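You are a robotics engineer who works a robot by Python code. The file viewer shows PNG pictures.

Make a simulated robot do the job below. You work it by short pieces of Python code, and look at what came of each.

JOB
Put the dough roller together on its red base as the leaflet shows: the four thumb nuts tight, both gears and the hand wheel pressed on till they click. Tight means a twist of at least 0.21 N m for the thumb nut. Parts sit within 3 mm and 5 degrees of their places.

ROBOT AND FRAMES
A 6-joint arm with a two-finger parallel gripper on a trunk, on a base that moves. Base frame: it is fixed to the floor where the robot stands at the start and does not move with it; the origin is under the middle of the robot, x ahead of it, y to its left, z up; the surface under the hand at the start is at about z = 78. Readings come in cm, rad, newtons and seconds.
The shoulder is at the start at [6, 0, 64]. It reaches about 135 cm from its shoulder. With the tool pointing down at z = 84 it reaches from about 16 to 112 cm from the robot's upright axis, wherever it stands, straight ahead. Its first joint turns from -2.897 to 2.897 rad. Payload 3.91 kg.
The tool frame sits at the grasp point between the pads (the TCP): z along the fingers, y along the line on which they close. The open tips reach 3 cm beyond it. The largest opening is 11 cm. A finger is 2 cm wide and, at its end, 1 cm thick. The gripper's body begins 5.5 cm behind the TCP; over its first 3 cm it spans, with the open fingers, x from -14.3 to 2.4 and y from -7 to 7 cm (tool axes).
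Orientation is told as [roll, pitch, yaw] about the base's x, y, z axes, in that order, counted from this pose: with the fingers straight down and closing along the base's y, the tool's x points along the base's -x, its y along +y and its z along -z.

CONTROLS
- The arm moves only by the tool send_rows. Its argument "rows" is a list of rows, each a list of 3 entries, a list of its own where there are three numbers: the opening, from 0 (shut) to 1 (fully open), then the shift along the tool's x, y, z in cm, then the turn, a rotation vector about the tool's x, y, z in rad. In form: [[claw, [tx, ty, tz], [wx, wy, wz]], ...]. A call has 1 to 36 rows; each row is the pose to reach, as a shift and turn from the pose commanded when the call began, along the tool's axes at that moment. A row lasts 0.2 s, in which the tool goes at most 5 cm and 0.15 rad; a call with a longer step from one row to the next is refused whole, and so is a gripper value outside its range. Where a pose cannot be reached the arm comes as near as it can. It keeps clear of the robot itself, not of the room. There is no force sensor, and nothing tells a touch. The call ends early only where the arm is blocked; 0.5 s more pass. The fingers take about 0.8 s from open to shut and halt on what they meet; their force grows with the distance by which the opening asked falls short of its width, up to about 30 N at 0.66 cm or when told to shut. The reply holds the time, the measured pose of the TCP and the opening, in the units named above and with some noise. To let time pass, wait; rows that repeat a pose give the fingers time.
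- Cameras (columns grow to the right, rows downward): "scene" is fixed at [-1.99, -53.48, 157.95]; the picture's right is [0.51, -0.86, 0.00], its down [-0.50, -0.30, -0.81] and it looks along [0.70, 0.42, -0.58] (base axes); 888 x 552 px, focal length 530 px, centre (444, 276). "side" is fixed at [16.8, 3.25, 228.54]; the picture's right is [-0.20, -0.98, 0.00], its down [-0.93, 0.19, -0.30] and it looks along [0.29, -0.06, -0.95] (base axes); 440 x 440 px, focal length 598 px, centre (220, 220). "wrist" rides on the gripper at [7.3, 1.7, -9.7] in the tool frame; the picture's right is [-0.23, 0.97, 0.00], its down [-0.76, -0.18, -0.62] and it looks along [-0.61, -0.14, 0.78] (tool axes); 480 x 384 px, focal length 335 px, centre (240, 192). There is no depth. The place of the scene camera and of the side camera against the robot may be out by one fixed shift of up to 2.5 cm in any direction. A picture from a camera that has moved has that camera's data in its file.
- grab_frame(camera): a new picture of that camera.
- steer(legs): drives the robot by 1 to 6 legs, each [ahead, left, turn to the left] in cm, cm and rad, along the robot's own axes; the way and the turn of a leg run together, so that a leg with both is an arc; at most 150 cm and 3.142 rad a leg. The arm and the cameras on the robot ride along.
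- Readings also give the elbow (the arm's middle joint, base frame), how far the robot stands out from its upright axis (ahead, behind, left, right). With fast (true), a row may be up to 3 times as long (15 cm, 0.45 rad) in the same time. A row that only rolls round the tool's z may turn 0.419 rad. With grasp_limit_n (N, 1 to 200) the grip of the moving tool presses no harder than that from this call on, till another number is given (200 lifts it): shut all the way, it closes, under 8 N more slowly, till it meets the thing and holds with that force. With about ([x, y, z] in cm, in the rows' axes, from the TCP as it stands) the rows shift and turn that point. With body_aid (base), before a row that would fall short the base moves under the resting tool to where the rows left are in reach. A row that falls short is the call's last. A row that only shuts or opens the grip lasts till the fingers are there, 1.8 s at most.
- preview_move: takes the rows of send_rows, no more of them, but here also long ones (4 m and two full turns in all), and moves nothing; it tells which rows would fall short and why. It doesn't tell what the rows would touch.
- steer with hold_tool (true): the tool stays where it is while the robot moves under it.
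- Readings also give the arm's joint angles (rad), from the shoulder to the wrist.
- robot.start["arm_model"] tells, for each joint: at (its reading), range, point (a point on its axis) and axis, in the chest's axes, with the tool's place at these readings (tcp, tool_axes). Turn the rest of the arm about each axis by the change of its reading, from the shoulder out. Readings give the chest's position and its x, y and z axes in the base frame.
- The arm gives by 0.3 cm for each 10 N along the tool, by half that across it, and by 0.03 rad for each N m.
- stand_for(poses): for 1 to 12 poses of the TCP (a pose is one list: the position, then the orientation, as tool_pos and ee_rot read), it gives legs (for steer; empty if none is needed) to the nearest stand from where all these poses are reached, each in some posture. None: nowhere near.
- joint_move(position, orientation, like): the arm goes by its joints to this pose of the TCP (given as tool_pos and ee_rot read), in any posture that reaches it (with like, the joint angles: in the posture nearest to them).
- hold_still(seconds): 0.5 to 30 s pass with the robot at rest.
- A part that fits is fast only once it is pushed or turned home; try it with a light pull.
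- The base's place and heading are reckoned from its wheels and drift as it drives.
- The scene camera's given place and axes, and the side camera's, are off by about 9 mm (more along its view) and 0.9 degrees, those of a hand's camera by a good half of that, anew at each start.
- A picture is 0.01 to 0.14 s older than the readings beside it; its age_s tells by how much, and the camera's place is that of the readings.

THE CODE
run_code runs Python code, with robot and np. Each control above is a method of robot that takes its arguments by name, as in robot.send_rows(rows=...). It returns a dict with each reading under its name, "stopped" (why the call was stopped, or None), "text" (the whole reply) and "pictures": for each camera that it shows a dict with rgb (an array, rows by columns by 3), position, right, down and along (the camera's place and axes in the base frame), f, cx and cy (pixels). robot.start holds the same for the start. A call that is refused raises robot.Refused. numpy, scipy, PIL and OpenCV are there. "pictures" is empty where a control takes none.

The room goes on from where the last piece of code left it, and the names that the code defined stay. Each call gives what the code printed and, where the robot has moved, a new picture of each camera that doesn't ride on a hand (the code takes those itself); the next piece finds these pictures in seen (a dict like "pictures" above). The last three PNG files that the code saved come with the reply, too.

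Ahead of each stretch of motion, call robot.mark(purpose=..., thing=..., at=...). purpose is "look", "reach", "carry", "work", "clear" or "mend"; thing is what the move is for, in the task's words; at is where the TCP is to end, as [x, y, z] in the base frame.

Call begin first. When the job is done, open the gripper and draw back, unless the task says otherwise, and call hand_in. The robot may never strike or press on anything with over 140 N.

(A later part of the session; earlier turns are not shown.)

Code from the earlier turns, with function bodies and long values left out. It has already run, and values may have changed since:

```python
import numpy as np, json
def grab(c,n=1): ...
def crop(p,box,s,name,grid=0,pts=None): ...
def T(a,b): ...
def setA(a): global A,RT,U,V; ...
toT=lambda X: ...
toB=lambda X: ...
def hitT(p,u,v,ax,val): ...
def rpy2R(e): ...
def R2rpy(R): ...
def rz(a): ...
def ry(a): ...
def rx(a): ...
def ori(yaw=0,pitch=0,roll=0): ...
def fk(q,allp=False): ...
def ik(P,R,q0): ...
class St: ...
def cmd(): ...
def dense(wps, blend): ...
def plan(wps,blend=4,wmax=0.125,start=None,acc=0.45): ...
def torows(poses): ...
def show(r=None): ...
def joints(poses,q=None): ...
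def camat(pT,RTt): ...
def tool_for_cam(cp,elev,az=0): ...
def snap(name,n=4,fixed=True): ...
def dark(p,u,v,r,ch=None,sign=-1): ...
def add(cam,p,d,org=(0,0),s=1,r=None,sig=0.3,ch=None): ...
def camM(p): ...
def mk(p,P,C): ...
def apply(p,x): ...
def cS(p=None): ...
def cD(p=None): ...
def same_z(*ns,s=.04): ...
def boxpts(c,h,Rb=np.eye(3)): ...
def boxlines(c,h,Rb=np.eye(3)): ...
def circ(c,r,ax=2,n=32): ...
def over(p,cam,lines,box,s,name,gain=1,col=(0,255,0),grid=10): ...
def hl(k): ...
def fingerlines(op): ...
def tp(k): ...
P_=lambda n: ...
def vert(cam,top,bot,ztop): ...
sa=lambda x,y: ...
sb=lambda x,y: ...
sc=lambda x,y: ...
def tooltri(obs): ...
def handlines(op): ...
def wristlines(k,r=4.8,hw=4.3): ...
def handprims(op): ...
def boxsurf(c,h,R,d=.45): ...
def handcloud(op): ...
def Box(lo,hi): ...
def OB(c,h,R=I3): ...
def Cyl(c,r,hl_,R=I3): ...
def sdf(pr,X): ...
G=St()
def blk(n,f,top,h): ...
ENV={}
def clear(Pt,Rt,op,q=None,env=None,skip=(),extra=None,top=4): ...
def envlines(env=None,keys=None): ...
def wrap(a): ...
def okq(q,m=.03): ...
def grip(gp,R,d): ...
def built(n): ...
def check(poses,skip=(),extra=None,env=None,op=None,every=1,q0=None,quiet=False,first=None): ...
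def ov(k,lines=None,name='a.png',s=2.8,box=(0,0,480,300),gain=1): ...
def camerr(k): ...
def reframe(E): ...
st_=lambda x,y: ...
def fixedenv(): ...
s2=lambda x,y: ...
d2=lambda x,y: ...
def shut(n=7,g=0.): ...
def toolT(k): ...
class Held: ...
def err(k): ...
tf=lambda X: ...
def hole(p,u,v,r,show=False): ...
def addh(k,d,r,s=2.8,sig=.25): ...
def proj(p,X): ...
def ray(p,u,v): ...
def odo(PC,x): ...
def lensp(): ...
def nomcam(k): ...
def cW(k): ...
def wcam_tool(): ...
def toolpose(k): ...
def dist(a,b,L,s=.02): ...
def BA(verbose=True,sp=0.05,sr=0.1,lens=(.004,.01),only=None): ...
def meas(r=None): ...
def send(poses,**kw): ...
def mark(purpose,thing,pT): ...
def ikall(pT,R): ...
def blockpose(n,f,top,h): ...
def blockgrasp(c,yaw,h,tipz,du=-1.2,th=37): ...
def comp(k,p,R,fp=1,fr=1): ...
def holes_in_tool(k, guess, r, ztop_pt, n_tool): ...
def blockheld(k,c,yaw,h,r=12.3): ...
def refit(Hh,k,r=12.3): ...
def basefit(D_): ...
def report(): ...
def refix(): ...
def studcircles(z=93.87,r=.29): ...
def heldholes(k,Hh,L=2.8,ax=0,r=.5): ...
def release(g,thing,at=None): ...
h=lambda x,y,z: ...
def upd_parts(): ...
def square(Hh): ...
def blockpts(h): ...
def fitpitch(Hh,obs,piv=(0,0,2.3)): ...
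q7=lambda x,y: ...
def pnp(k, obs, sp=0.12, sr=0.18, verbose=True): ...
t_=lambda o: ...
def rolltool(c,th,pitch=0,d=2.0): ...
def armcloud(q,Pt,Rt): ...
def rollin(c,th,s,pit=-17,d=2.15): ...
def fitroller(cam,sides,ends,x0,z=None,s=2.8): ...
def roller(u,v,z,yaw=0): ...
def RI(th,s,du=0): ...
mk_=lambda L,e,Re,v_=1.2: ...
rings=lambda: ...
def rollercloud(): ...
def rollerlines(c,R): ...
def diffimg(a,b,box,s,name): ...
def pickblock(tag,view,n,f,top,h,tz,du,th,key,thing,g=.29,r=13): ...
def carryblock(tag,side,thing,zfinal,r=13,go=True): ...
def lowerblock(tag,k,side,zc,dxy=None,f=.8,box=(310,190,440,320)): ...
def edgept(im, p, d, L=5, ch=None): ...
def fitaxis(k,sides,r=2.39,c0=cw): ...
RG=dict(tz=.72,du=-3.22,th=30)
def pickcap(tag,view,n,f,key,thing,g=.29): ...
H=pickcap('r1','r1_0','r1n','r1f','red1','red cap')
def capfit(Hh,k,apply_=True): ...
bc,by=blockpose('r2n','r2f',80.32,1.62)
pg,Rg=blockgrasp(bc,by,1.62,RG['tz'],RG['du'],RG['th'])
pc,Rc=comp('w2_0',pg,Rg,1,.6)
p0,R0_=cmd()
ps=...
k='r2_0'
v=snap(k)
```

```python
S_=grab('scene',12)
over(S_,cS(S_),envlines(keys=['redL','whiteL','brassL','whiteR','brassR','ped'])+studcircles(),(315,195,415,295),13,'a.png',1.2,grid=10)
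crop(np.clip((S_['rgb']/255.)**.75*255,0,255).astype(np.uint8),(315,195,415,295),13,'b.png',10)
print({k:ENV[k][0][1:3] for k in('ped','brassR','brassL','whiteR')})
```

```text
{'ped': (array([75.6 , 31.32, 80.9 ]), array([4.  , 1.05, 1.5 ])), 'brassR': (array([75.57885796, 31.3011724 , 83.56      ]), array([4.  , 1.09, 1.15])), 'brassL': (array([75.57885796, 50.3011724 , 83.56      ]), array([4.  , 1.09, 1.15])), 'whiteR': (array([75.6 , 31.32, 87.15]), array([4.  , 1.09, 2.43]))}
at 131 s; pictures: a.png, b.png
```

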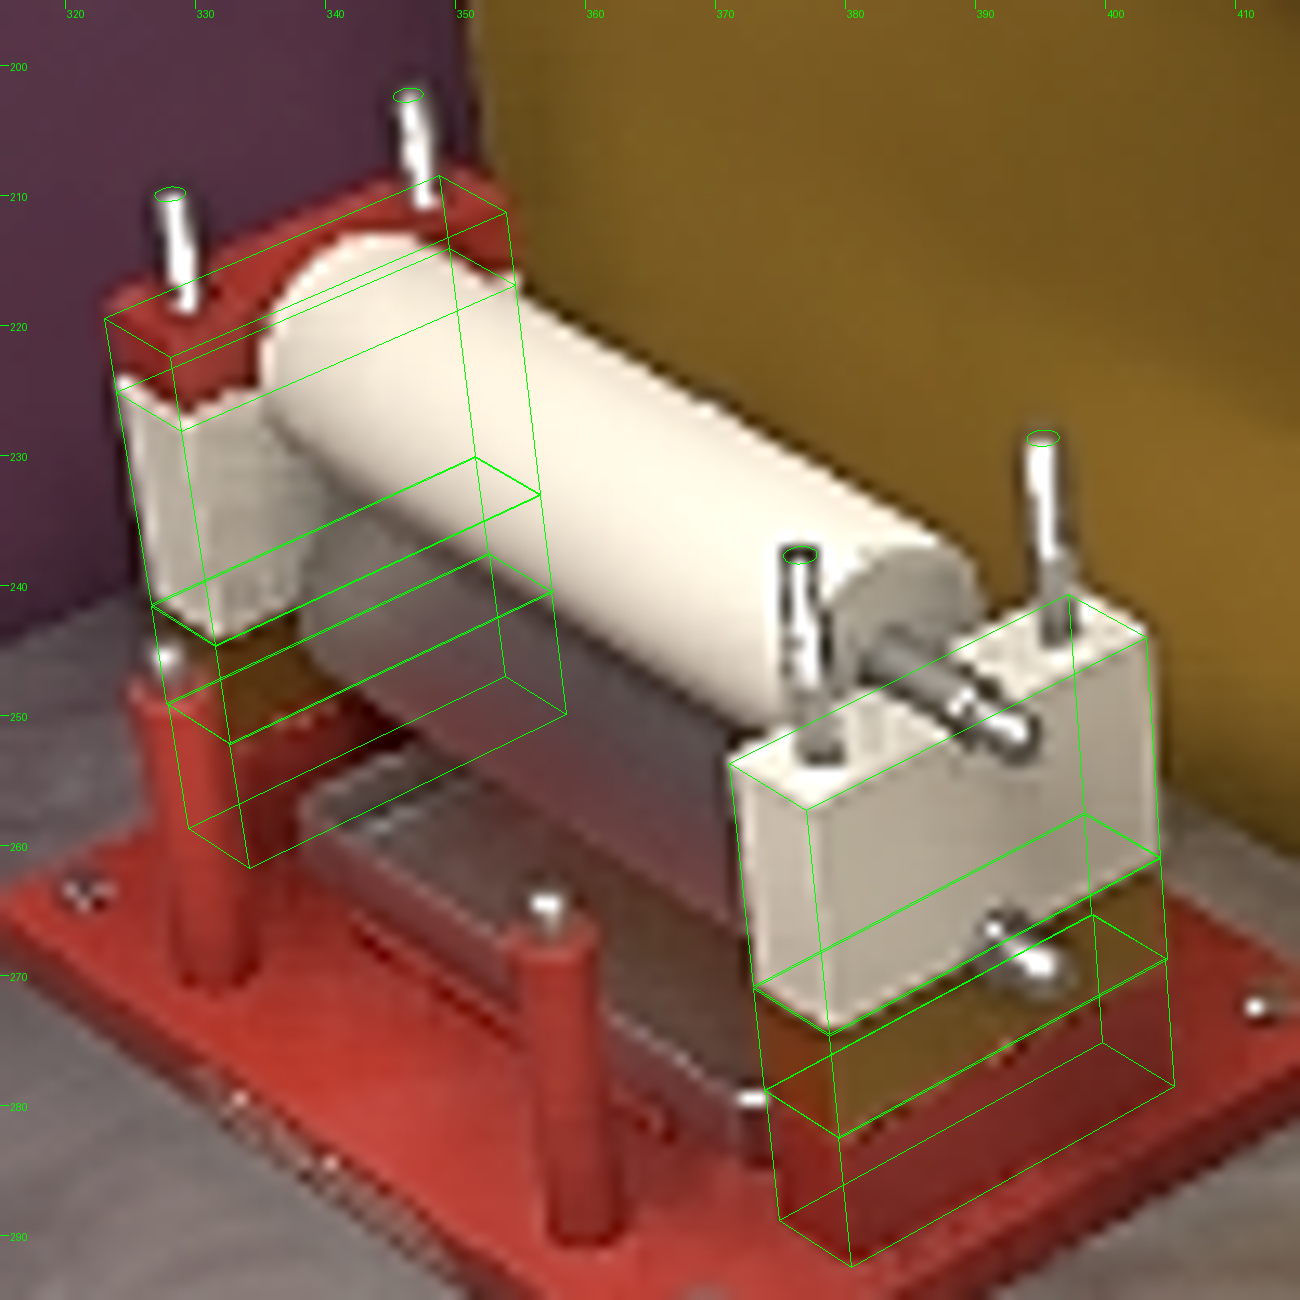

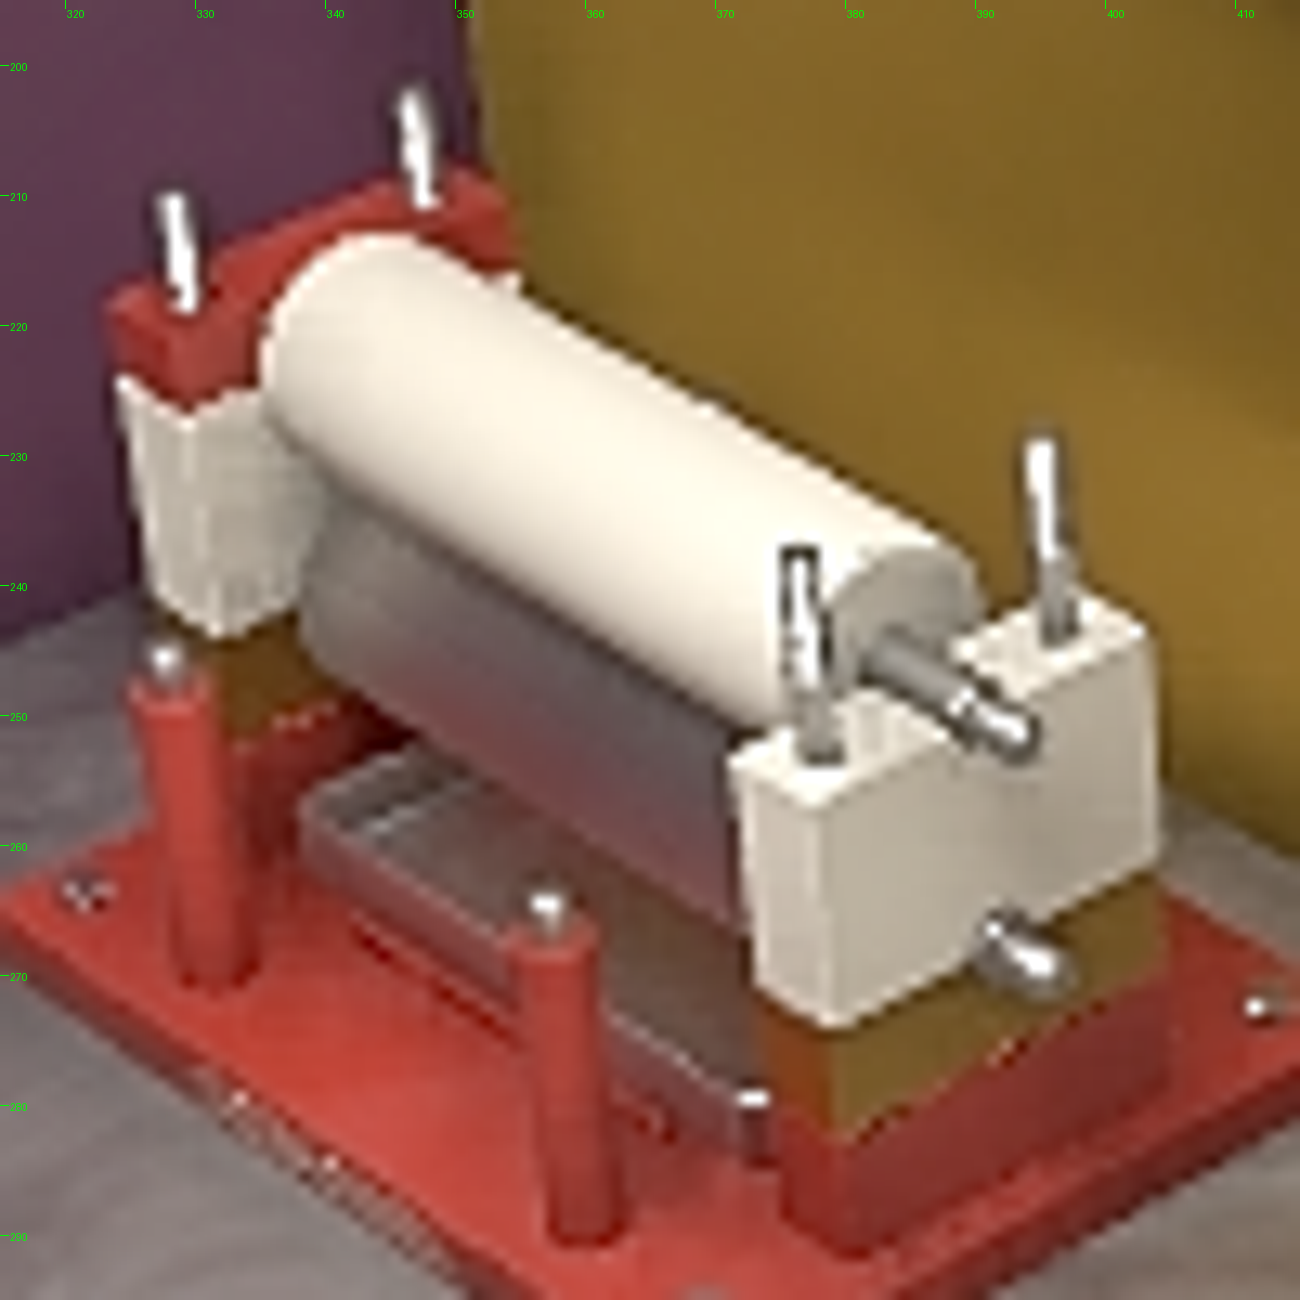

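```python
for s,n in((-1,'R'),(1,'L')): ENV['white'+n]=[OB((G.cu,G.cv+s*9.5,87.27),(4,1.09,2.43))]
ENV['redL']=[OB((G.cu,G.cv+9.5,90.53),(4,1.09,.82))]
addh('r2_0',dict(r2f=(651,126),r2n=(704,396),o1l=(834,86),nC=(1185,237)),8.4)
BA(sp=.09,sr=.13,verbose=False);camerr('r2_0')
for n in('r2f','r2n','o1l','nC'): print(n,P_(n).round(2))
RG=dict(tz=.8,du=-3.22,th=30)
H=pickcap('r2','r2_0','r2n','r2f','red2','second red cap')
if H: capfit(H,'r2_2');print(H.c);carryblock('r2',-1,'second red cap',90.52,go=False)
```

```text
r2f [-0.38  0.29  8.34  0.04]; r2n [-0.33  0.09  8.18  0.03]; o1l [-0.34  0.33  9.6   0.05]; nC [0.78 0.57 8.59 0.11]; 
r2_0 cam-cmd [-0.21 -0.12  0.31] [-0.26  0.2   0.31]
r2f [62.91 -6.03 80.32]
r2n [57.31 -6.01 80.32]
o1l [62.97 -9.86 79.65]
nC [ 58.37 -16.02  80.25]
4 rows; q end [  -5.  -18.    0.  137.  -16.   33. -151.] max step [0. 1. 0. 2. 1. 3. 1.] 
   [(0.0, 'mat', 'tip', 3), (0.39, 'red2', 'tip', 2), (0.68, 'table', 'tip', 3), (2.31, 'board1', 'tip', 2)]
t 132.7 stop None | meas T [55.36 -5.93 81.98] err [-0.24 -0.04  0.2 ] roterr [-0.26  0.16 -0.08] open 3.14 q [-0.082, -0.323, 0.0, 2.388, -0.284, 0.59, -2.63]
off [ 0.01  0.   -0.16] [-0.02  0.08 -0.12]
t 133.7 stop None | meas T [55.32 -5.89 81.98] err [-0.27 -0.01  0.2 ] roterr [-0.16  0.1  -0.08] open 2.19 q [-0.08, -0.323, 0.0, 2.389, -0.281, 0.588, -2.632]
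r2_2 cam-cmd [-0.37  0.02  0.09] [-0.15  0.05  0.16]
near px [240.84 143.37  11.99] shift [-0.06 -0.   -0.04] far rim pred [214.9  14.9] seen [214.8  14.2]
[ 2.88307507 -0.00432863  4.43984448]
16 rows; q end [ -31.   10.    0.   92.  -24.   58. -127.] max step [4. 4. 0. 4. 2. 3. 5.] 
   [(0.16, 'studs', 'held', 15), (0.73, 'mat', 'held', 0), (0.89, 'board1', 'held', 0), (1.41, 'table', 'held', 0), (1.69, 'tie1', 'held', 0), (2.05, 'whiteB', 'held', 15), (2.94, 'shelf', 'cam', 15), (3.48, 'leaflet', 'cam', 15)]
at 134 s; pictures: scene, side, b.png, a.png
```

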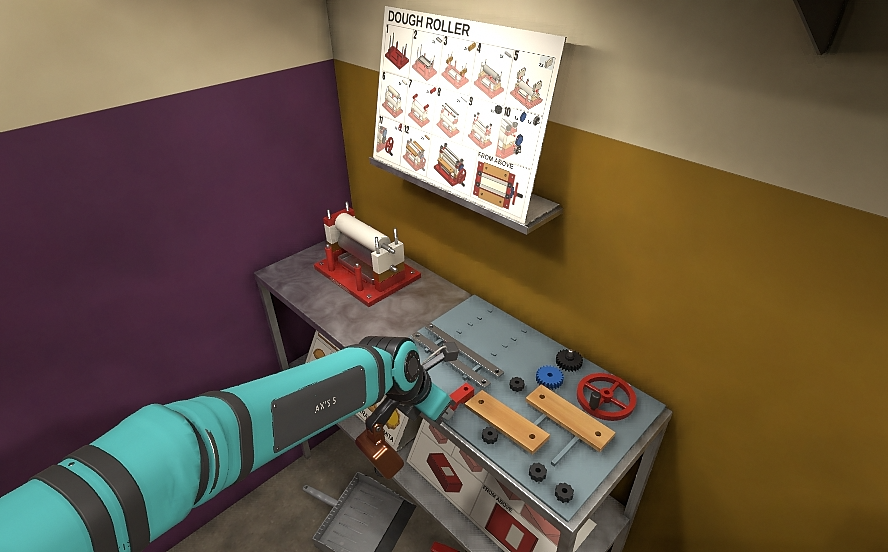

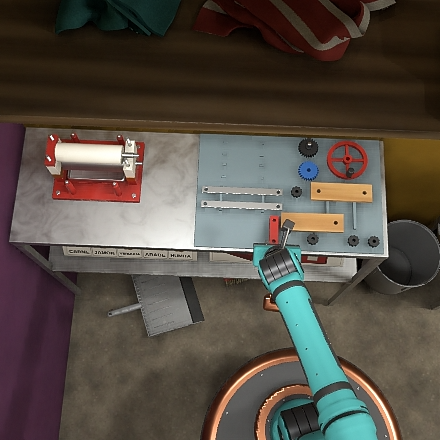

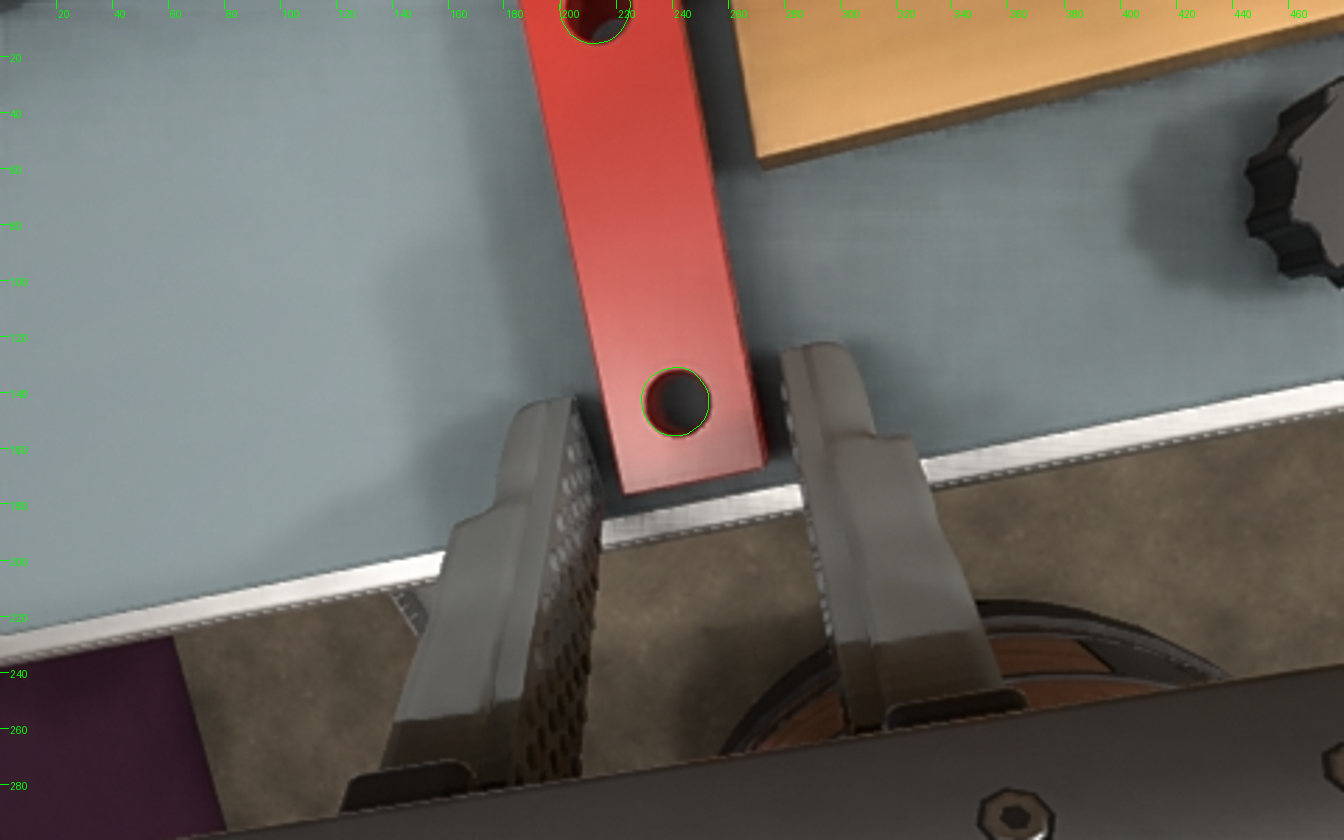

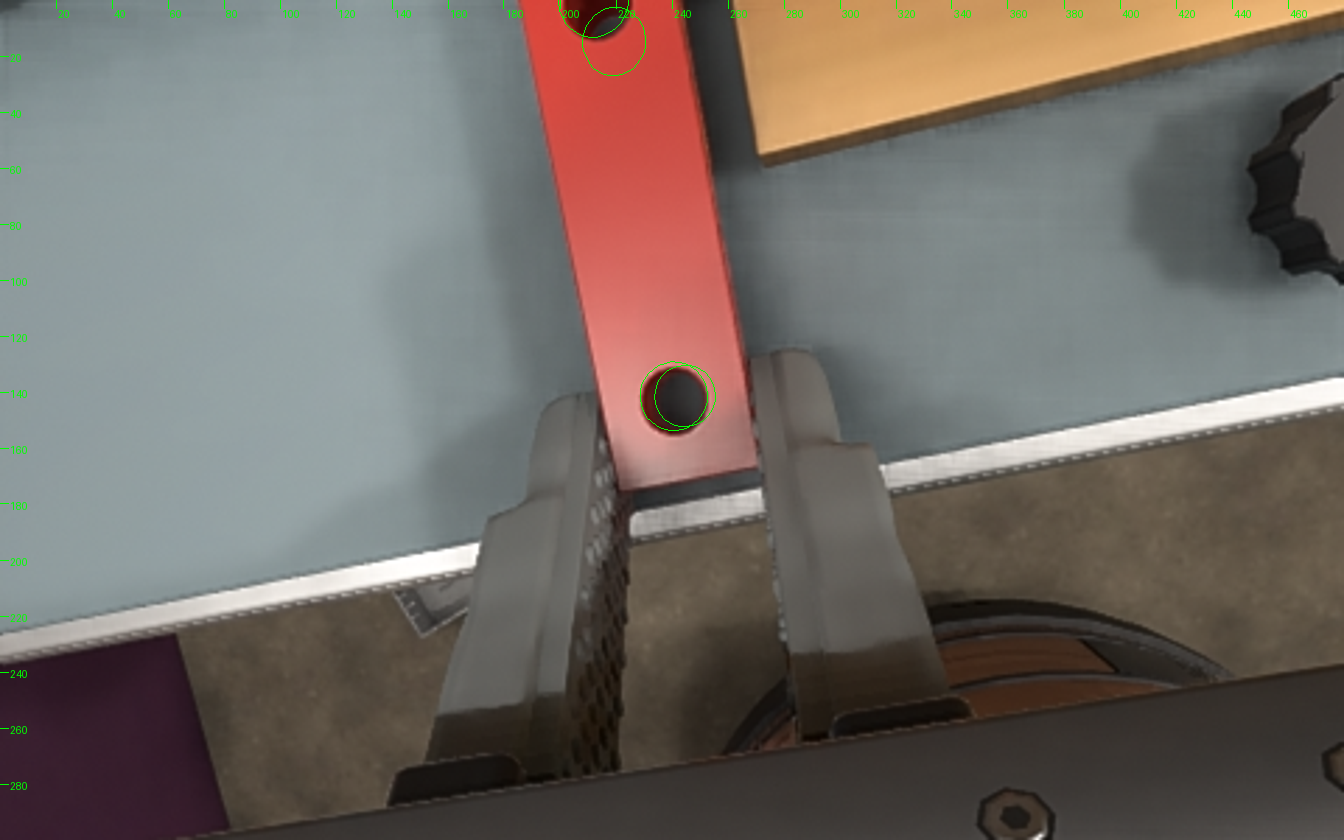

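```python
carryblock('r2',-1,'second red cap',90.52);capfit(H,'r2_3',False)
ov('r2_3',studcircles()+heldholes('r2_3',H),'b.png',s=16,box=(210,115,275,175),gain=1.3)
```

```text
16 rows; q end [ -31.   10.    0.   92.  -24.   58. -127.] max step [4. 4. 0. 4. 2. 3. 5.] 
   [(0.16, 'studs', 'held', 15), (0.73, 'mat', 'held', 0), (0.89, 'board1', 'held', 0), (1.41, 'table', 'held', 0), (1.69, 'tie1', 'held', 0), (2.05, 'whiteB', 'held', 15), (2.94, 'shelf', 'cam', 15), (3.48, 'leaflet', 'cam', 15)]
t 137.9 stop None | meas T [71.03 31.24 97.25] err [-0.23 -0.07 -0.06] roterr [-0.    0.24  0.08] open 2.15 q [-0.539, 0.166, 0.0, 1.606, -0.424, 1.012, -2.211]
r2_3 cam-cmd [-0.31 -0.06 -0.13] [-0.04  0.21  0.43]
[ 0.08 -0.04 94.78] [ 0.06 -0.04  0.15]
near px [240.66 143.01  11.69] shift [ 0.01 -0.    0.01] far rim pred [214.8  14.5] seen [214.9  15.3]
at 138 s; pictures: scene, side, a.png, b.png
```

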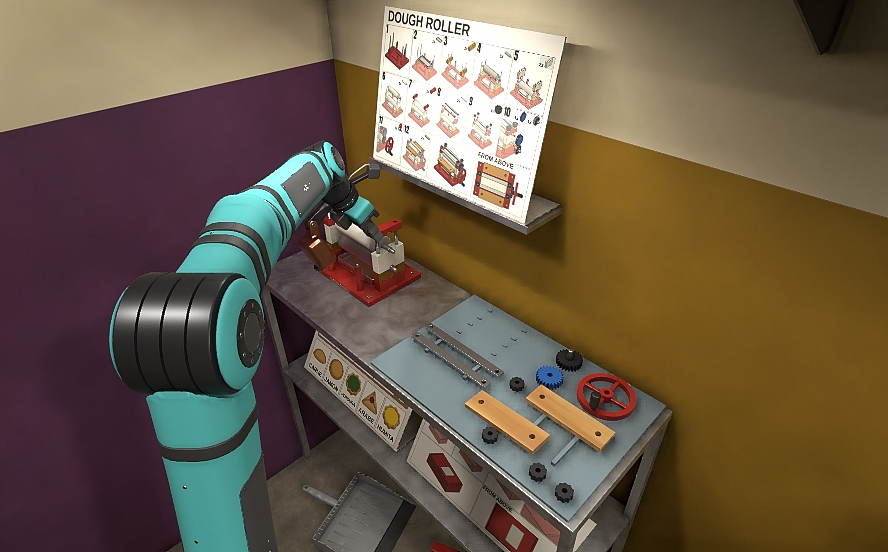

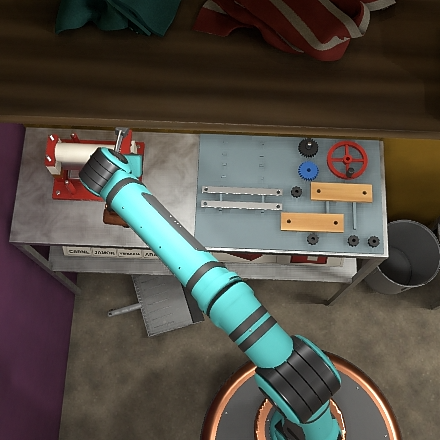

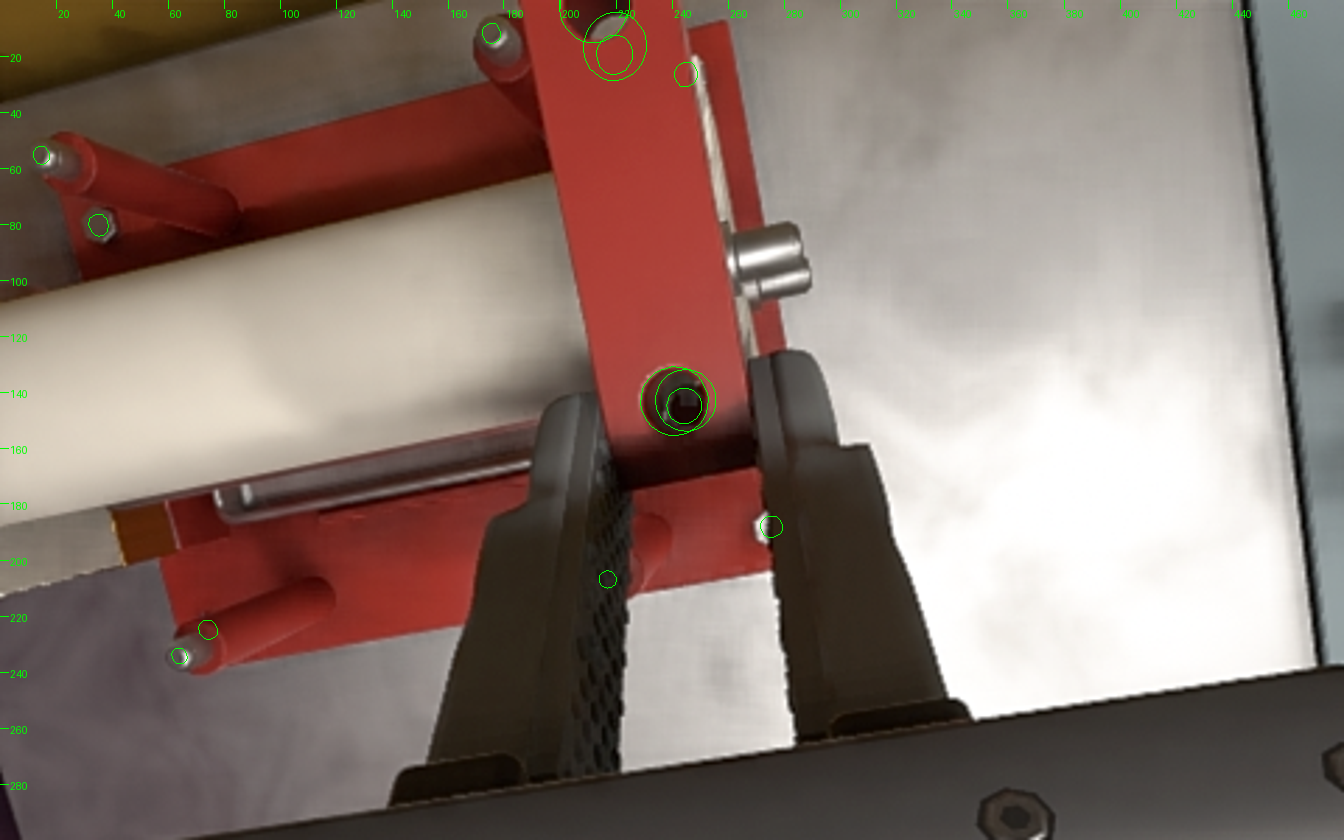

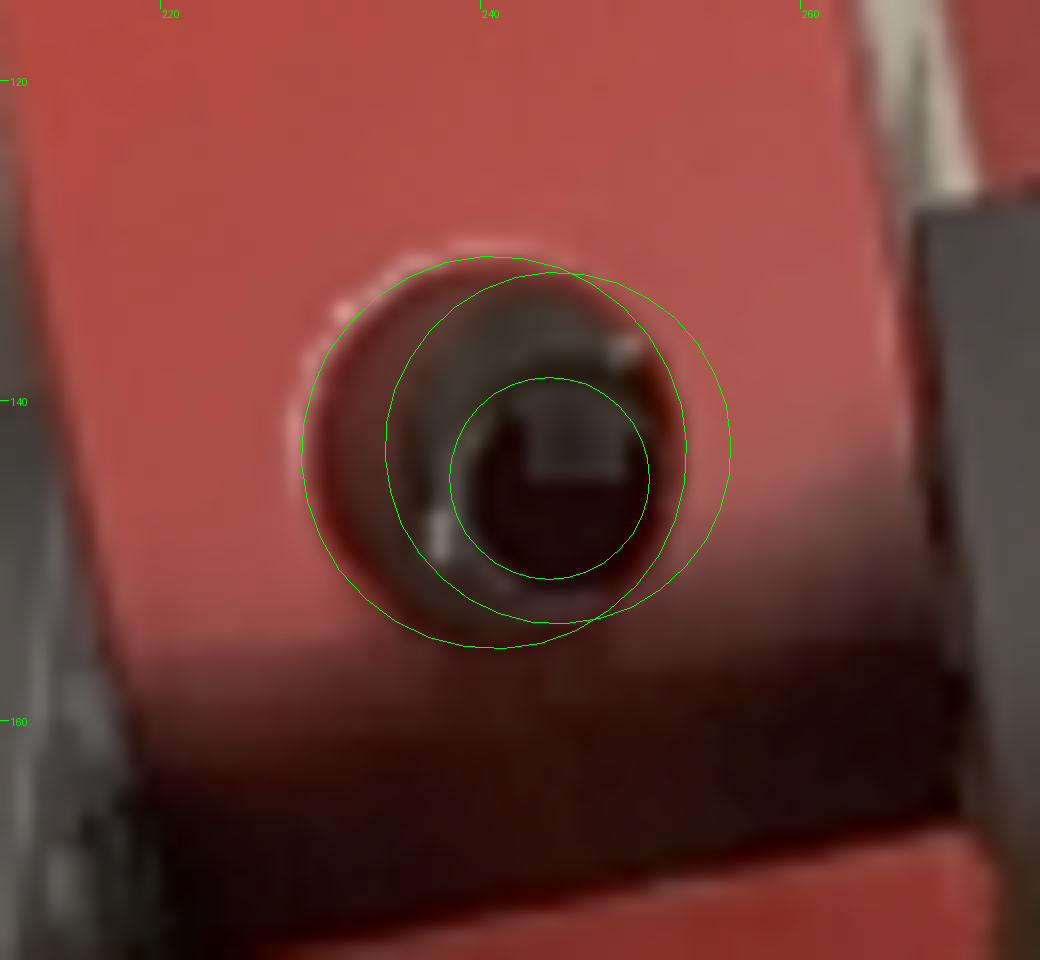

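```python
lowerblock('r2','r2_3',-1,90.3,dxy=(-.07,-.01),box=(320,180,440,300))
```

```text
6 rows; q end [ -31.   11.    0.   96.  -26.   54. -124.] max step [0. 1. 0. 1. 0. 1. 1.] 
   [(-0.12, 'whiteB', 'tip', 5), (0.03, 'whiteR', 'tip', 5), (0.68, 'studs', 'tip', 2), (2.82, 'shelf', 'cam', 2), (3.35, 'leaflet', 'cam', 2), (3.75, 'steelB', 'tip', 5)]
t 139.5 stop None | meas T [70.96 31.21 93.01] err [-0.23 -0.09  0.19] roterr [-0.    0.18  0.08] open 2.15 q [-0.539, 0.176, 0.0, 1.67, -0.447, 0.944, -2.171]
r2_5 cam-cmd [-0.39  0.04  0.31] [-0.1   0.16  0.34]
[75.53 31.35 90.75] [ 0.   -0.09  0.06]
at 139 s; pictures: scene, side, a.png, b.png
```

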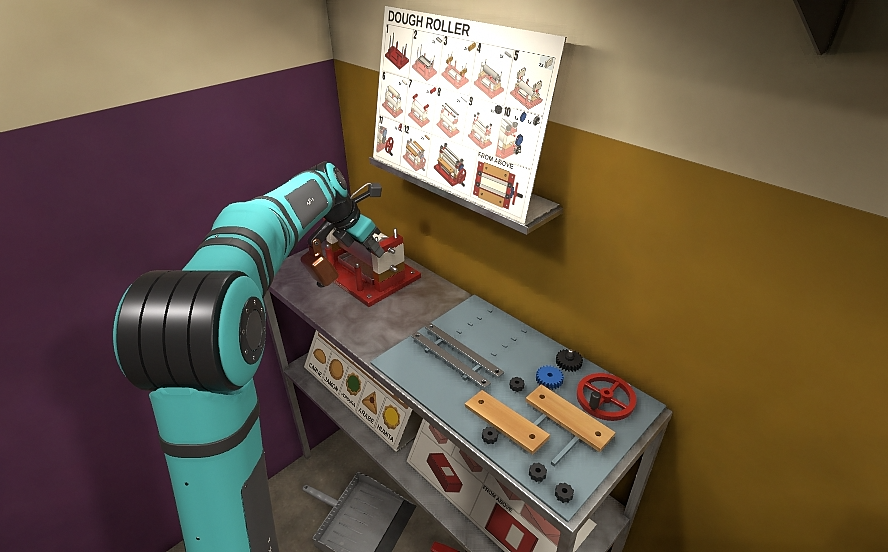

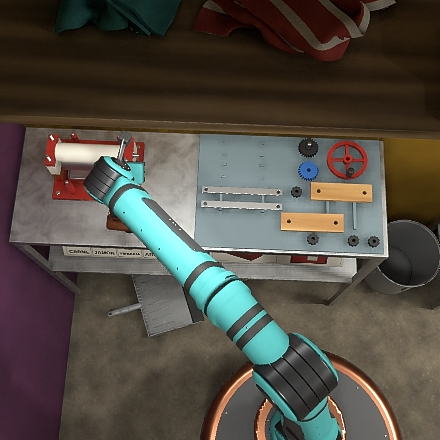

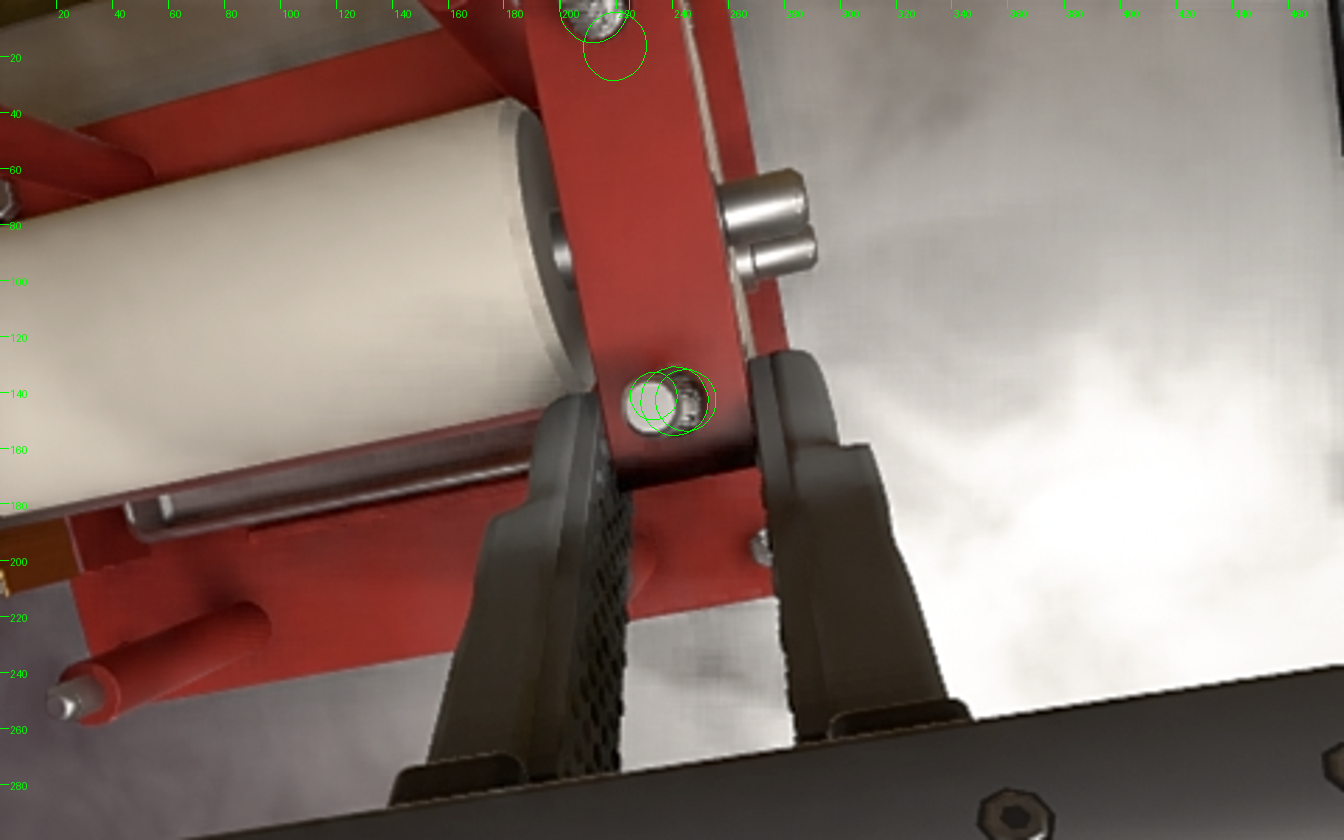

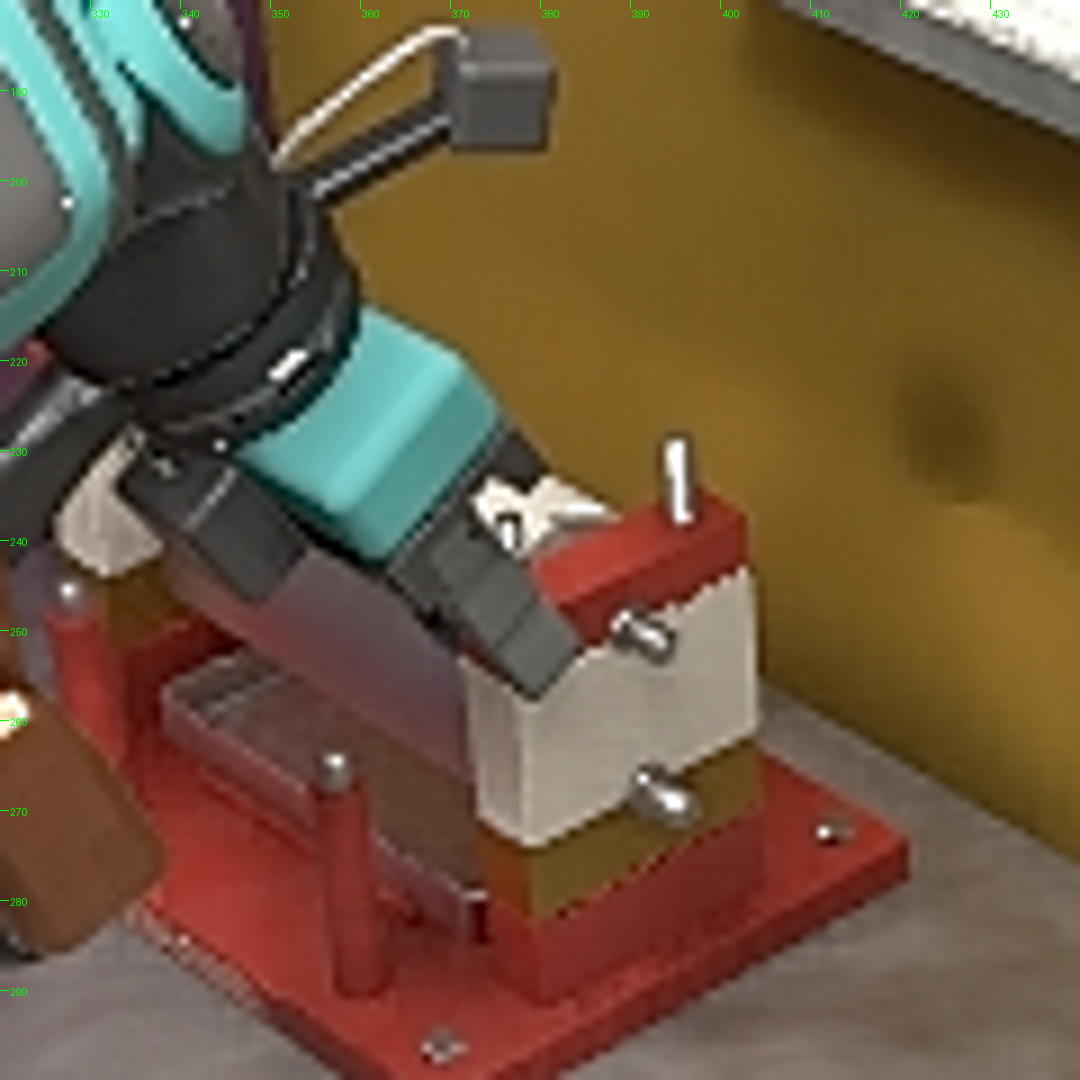

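```python
ENV['redR']=[OB((G.cu,G.cv-9.5,90.53),(4,1.09,.82))]
print(ENV['rails'],ENV['tie1'],ENV['lwall'],ENV['shelf'],ENV['leaflet'],sep='\n')
c=cW('w2_0')
for a,b in((298,122),(327,116),(308,195),(338,188),(706,18),(737,12),(716,90),(745,84),(331,280),(355,275),(738,183),(763,178)): print(hitT(c,a/2.8,b/2.8,2,79.65).round(2),end=' ')
print()
def bartool(c,off,pit,below=0.,th=0,yaw=0):
    R=rz(yaw)@ry(-th)@ori(90,pit);return grip(np.array(c)+rz(yaw)@[0,off,-.2-below],R,3),R
for su in(1,-1):
  for pit in(-30,-25,-20,-15,-10,0):
    for off in(0,2,3,4):
        o=[]
        for z in(94.8,92.6):
            p,R=bartool((G.cu+su*2.8,G.cv,z),off,pit);q=ikall(p,R)[0];o+= [x for x in clear(p,R,2.4,q,top=4) if x[0]<2.5]
        d={}
        for x in o: d[x[1:]]=min(d.get(x[1:],9),x[0])
        print(su,pit,off,np.degrees(q[5]).round(),d)
```

```text
[('b', array([ 68.35 , -27.2  ,  79.225]), array([6.65 , 0.35 , 0.525]), array([[1., 0., 0.],
       [0., 1., 0.],
       [0., 0., 1.]])), ('b', array([ 68.35 , -20.275,  79.225]), array([6.65 , 0.325, 0.525]), array([[1., 0., 0.],
       [0., 1., 0.],
       [0., 0., 1.]]))]
[('b', array([66.99643192,  2.43200235, 80.02      ]), array([ 0.9  , 10.675,  0.22 ]), array([[ 0.99995393,  0.00959916,  0.        ],
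       [-0.00959916,  0.99995393,  0.        ],
       [ 0.        ,  0.        ,  1.        ]]))]
[('b', array([ 35. ,  76.2, 125. ]), array([ 85. ,  13.8, 125. ]), array([[1., 0., 0.],
       [0., 1., 0.],
       [0., 0., 1.]]))]
[('b', array([ 82.75 ,  15.6  , 109.675]), array([ 5.75 , 22.2  ,  0.925]), array([[1., 0., 0.],
       [0., 1., 0.],
       [0., 0., 1.]]))]
[('b', array([ 81.4,  15.6, 125.3]), array([ 0.6, 21.4, 15.3]), array([[ 0.97667228,  0.        ,  0.21473533],
       [ 0.        ,  1.        ,  0.        ],
       [-0.21473533,  0.        ,  0.97667228]]))]
[69.82  8.17 79.65] [69.78  7.36 79.65] [67.91  8.28 79.65] [67.9   7.43 79.65] [69.72 -2.75 79.65] [69.67 -3.51 79.65] [67.95 -2.67 79.65] [67.92 -3.39 79.65] [65.61  8.1  79.65] [65.59  7.42 79.65] [65.61 -2.78 79.65] [65.59 -3.4  79.65] 
1 -30 0 113.0 {('shelf', 'cam'): 1.44, ('whiteB', 'tip'): -0.13, ('leaflet', 'cam'): 2.32}
1 -30 2 115.0 {('lwall', 'copper'): 0.52, ('whiteB', 'tip'): -0.13}
1 -30 3 116.0 {('lwall', 'copper'): -0.48, ('whiteB', 'tip'): -0.13}
1 -30 4 118.0 {('lwall', 'copper'): -1.48, ('whiteB', 'tip'): -0.13}
1 -25 0 109.0 {('shelf', 'cam'): -0.07, ('leaflet', 'cam'): 0.9, ('whiteB', 'tip'): -0.05}
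1 -25 2 111.0 {('lwall', 'copper'): 1.18, ('whiteB', 'tip'): -0.05, ('shelf', 'cam'): 1.93}
1 -25 3 112.0 {('lwall', 'copper'): 0.18, ('whiteB', 'tip'): -0.05}
1 -25 4 113.0 {('lwall', 'copper'): -0.82, ('whiteB', 'tip'): -0.05}
1 -20 0 105.0 {('shelf', 'cam'): -0.56, ('leaflet', 'cam'): 0.08, ('whiteB', 'tip'): 0.02}
1 -20 2 107.0 {('shelf', 'cam'): 0.43, ('leaflet', 'cam'): 1.32, ('lwall', 'copper'): 1.98, ('whiteB', 'tip'): 0.02}
1 -20 3 108.0 {('lwall', 'copper'): 0.98, ('shelf', 'cam'): 1.43, ('whiteB', 'tip'): 0.02, ('leaflet', 'cam'): 2.28}
1 -20 4 109.0 {('lwall', 'copper'): -0.02, ('whiteB', 'tip'): 0.02, ('shelf', 'cam'): 2.43}
1 -15 0 101.0 {('shelf', 'cam'): -0.79, ('leaflet', 'cam'): -0.12, ('whiteB', 'tip'): 0.1}
1 -15 2 103.0 {('shelf', 'cam'): -0.45, ('leaflet', 'cam'): 0.2, ('whiteB', 'tip'): 0.1}
1 -15 3 103.0 {('shelf', 'cam'): -0.02, ('leaflet', 'cam'): 0.86, ('lwall', 'copper'): 1.92, ('whiteB', 'tip'): 0.1}
1 -15 4 104.0 {('lwall', 'copper'): 0.92, ('shelf', 'cam'): 0.98, ('leaflet', 'cam'): 1.81, ('whiteB', 'tip'): 0.1}
1 -10 0 97.0 {('shelf', 'cam'): -0.89, ('leaflet', 'cam'): -0.26, ('whiteB', 'tip'): 0.19}
1 -10 2 98.0 {('shelf', 'cam'): -0.66, ('leaflet', 'cam'): -0.02, ('whiteB', 'tip'): 0.19}
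1 -10 3 99.0 {('shelf', 'cam'): -0.5, ('leaflet', 'cam'): 0.21, ('whiteB', 'tip'): 0.19}
1 -10 4 100.0 {('shelf', 'cam'): -0.2, ('leaflet', 'cam'): 0.44, ('lwall', 'copper'): 1.88, ('whiteB', 'tip'): 0.19}
1 0 0 88.0 {('shelf', 'cam'): -0.85, ('leaflet', 'carm'): -0.51, ('shelf', 'neck2'): -0.78, ('leaflet', 'wrist'): -0.56, ('whiteB', 'tip'): 0.36}
1 0 2 89.0 {('shelf', 'cam'): -0.85, ('leaflet', 'carm'): -0.08, ('shelf', 'carm'): -0.01, ('whiteB', 'tip'): 0.36, ('leaflet', 'forearm'): 0.47}
1 0 3 90.0 {('shelf', 'cam'): -0.85, ('leaflet', 'cam'): 0.02, ('shelf', 'carm'): 0.19, ('whiteB', 'tip'): 0.36, ('leaflet', 'forearm'): 0.94}
1 0 4 91.0 {('shelf', 'cam'): -0.69, ('leaflet', 'cam'): 0.02, ('whiteB', 'tip'): 0.36, ('shelf', 'carm'): 0.38, ('leaflet', 'forearm'): 1.54}
-1 -30 0 110.0 {('whiteB', 'tip'): -0.13}
-1 -30 2 112.0 {('lwall', 'copper'): 0.52, ('whiteB', 'tip'): -0.13}
-1 -30 3 113.0 {('lwall', 'copper'): -0.48, ('whiteB', 'tip'): -0.13}
-1 -30 4 114.0 {('lwall', 'copper'): -1.48, ('whiteB', 'tip'): -0.13}
-1 -25 0 106.0 {('whiteB', 'tip'): -0.05}
-1 -25 2 108.0 {('lwall', 'copper'): 1.18, ('whiteB', 'tip'): -0.05}
-1 -25 3 109.0 {('lwall', 'copper'): 0.18, ('whiteB', 'tip'): -0.05}
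-1 -25 4 110.0 {('lwall', 'copper'): -0.82, ('whiteB', 'tip'): -0.05}
-1 -20 0 102.0 {('whiteB', 'tip'): 0.02}
-1 -20 2 104.0 {('lwall', 'copper'): 1.98, ('whiteB', 'tip'): 0.02}
-1 -20 3 105.0 {('lwall', 'copper'): 0.98, ('whiteB', 'tip'): 0.02}
-1 -20 4 105.0 {('lwall', 'copper'): -0.02, ('whiteB', 'tip'): 0.02}
-1 -15 0 98.0 {('whiteB', 'tip'): 0.1}
-1 -15 2 100.0 {('whiteB', 'tip'): 0.1}
-1 -15 3 100.0 {('lwall', 'copper'): 1.92, ('whiteB', 'tip'): 0.1}
-1 -15 4 101.0 {('lwall', 'copper'): 0.92, ('whiteB', 'tip'): 0.1}
-1 -10 0 94.0 {('whiteB', 'tip'): 0.19}
-1 -10 2 95.0 {('whiteB', 'tip'): 0.19}
-1 -10 3 96.0 {('whiteB', 'tip'): 0.19}
-1 -10 4 96.0 {('lwall', 'copper'): 1.88, ('whiteB', 'tip'): 0.19}
-1 0 0 86.0 {('shelf', 'body'): 1.01, ('leaflet', 'neck2'): 2.38, ('whiteB', 'tip'): 0.36, ('shelf', 'neck2'): 1.37, ('leaflet', 'wrist'): 2.06}
-1 0 2 86.0 {('whiteB', 'tip'): 0.36}
-1 0 3 87.0 {('whiteB', 'tip'): 0.36}
-1 0 4 87.0 {('whiteB', 'tip'): 0.36}
at 139 s; pictures: none, as the robot has not moved
```

```python
def barpose(l,r):
    a,b=P_(l),P_(r);c=(a+b)/2;return np.array([c[0],c[1],c[2]-.2]),np.degrees(np.arctan2(-(a[0]-b[0]),a[1]-b[1]))
for n in '12':
    c,y=barpose(f't{n}l',f't{n}r');print(c,y);ENV['tie'+n]=[('b',c,np.array([.9,10.7,.2]),rz(y))]
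ENV['trails']=[OB((68.9,7.8,79.17),(3.6,.4,.49)),OB((68.9,-3.05,79.17),(3.6,.4,.49))]
bc,by=barpose('t2l','t2r');pg,Rg=bartool(bc,2.2,-23,0,0,by);print(pg,np.degrees(ikall(pg,Rg)[0]).round(),clear(pg,Rg,2.7,ikall(pg,Rg)[0],top=6))
p0,R0_=cmd();pc,Rc=comp('wr_1',pg,Rg,1,.7)
ps=plan([dict(p=p0-4*R0_[:,2]+[-1.5,0,-.5],v=2.5),dict(p=(64,18,96)),dict(p=pc+[-2.5,1.5,8.5],R=ry(-5)@Rc,g=.25),dict(p=pc+[-.4,0,5.0],R=ry(-3)@Rc,v=2.5)],blend=[3,6,2.5],start=(p0,R0_,.28))
q=check(ps,first=(p0,R0_,.28))
```

```text
[66.85777123  2.45849637 79.85459363] -0.22569462932783077
[70.82302134  2.43718238 79.85854459] -0.4482419787863028
[70.84940275  5.80927257 82.42005915] [-14.  12.   0. 105. -21.  76. -55.] [(0.45, 'tie2', 'tip'), (0.59, 'mat', 'tip'), (0.72, 'tie1', 'tip'), (1.27, 'table', 'tip'), (1.53, 'trails', 'tip'), (4.22, 'shelf', 'wrist')]
20 rows; q end [-14.   9.   0. 102. -22.  78. -55.] max step [2. 3. 0. 4. 1. 2. 7.] 
   [(0.44, 'redR', 'tip', 0), (0.74, 'whiteB', 'tip', 0), (0.86, 'whiteR', 'tip', 0), (1.13, 'studs', 'tip', 0), (2.21, 'shelf', 'wrist', 19), (3.43, 'leaflet', 'wrist', 19)]
at 139 s; pictures: none, as the robot has not moved
```

```python
ps=plan([dict(p=p0-4*R0_[:,2]+[-1.5,0,-.5],v=2.5),dict(p=(64,18,96)),dict(p=pc+[-3,1.5,9.],R=ry(-7)@Rc,g=.25),dict(p=pc+[-.8,0,6.2],R=ry(-5)@Rc,v=2.5)],blend=[3,6,2.5],start=(p0,R0_,.28))
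q=check(ps,first=(p0,R0_,.28))
release(.28,'second red cap',p0-4*R0_[:,2]+[-1.5,0,-.5])
mark('reach','tie bar',pg);send(ps)
k='t2_0';v=snap(k);camerr(k)
ov(k,[toB(circ(P_(n),.5)) for n in('t1l','t1r','t2l','t2r')]+envlines(keys=['tie1','tie2','trails']),'a.png')
over(v['s'],cS(v['s']),envlines(keys=['redL','redR']),(310,180,440,310),9,'b.png',1,grid=10)
```

```text
20 rows; q end [-15.   8.   0. 103. -23.  78. -54.] max step [2. 3. 0. 4. 1. 2. 7.] 
   [(0.44, 'redR', 'tip', 0), (0.72, 'whiteB', 'tip', 0), (0.85, 'whiteR', 'tip', 0), (1.13, 'studs', 'tip', 0), (2.94, 'shelf', 'wrist', 19), (3.9, 'leaflet', 'wrist', 19)]
t 140.2 stop None | meas T [71.08 31.08 92.91] err [-0.11 -0.23  0.09] roterr [-0.    0.18  0.08] open 3.06 q [-0.539, 0.176, 0.0, 1.674, -0.447, 0.939, -2.169]
t 144.7 stop None | meas T [70.    5.56 88.42] err [-0.3  -0.18 -0.08] roterr [0.13 0.06 0.29] open 2.77 q [-0.258, 0.126, 0.0, 1.796, -0.398, 1.356, -0.948]
t2_0 cam-cmd [-0.13  0.04  0.15] [0.17 0.18 0.63]
at 145 s; pictures: scene, side, a.png, b.png
```

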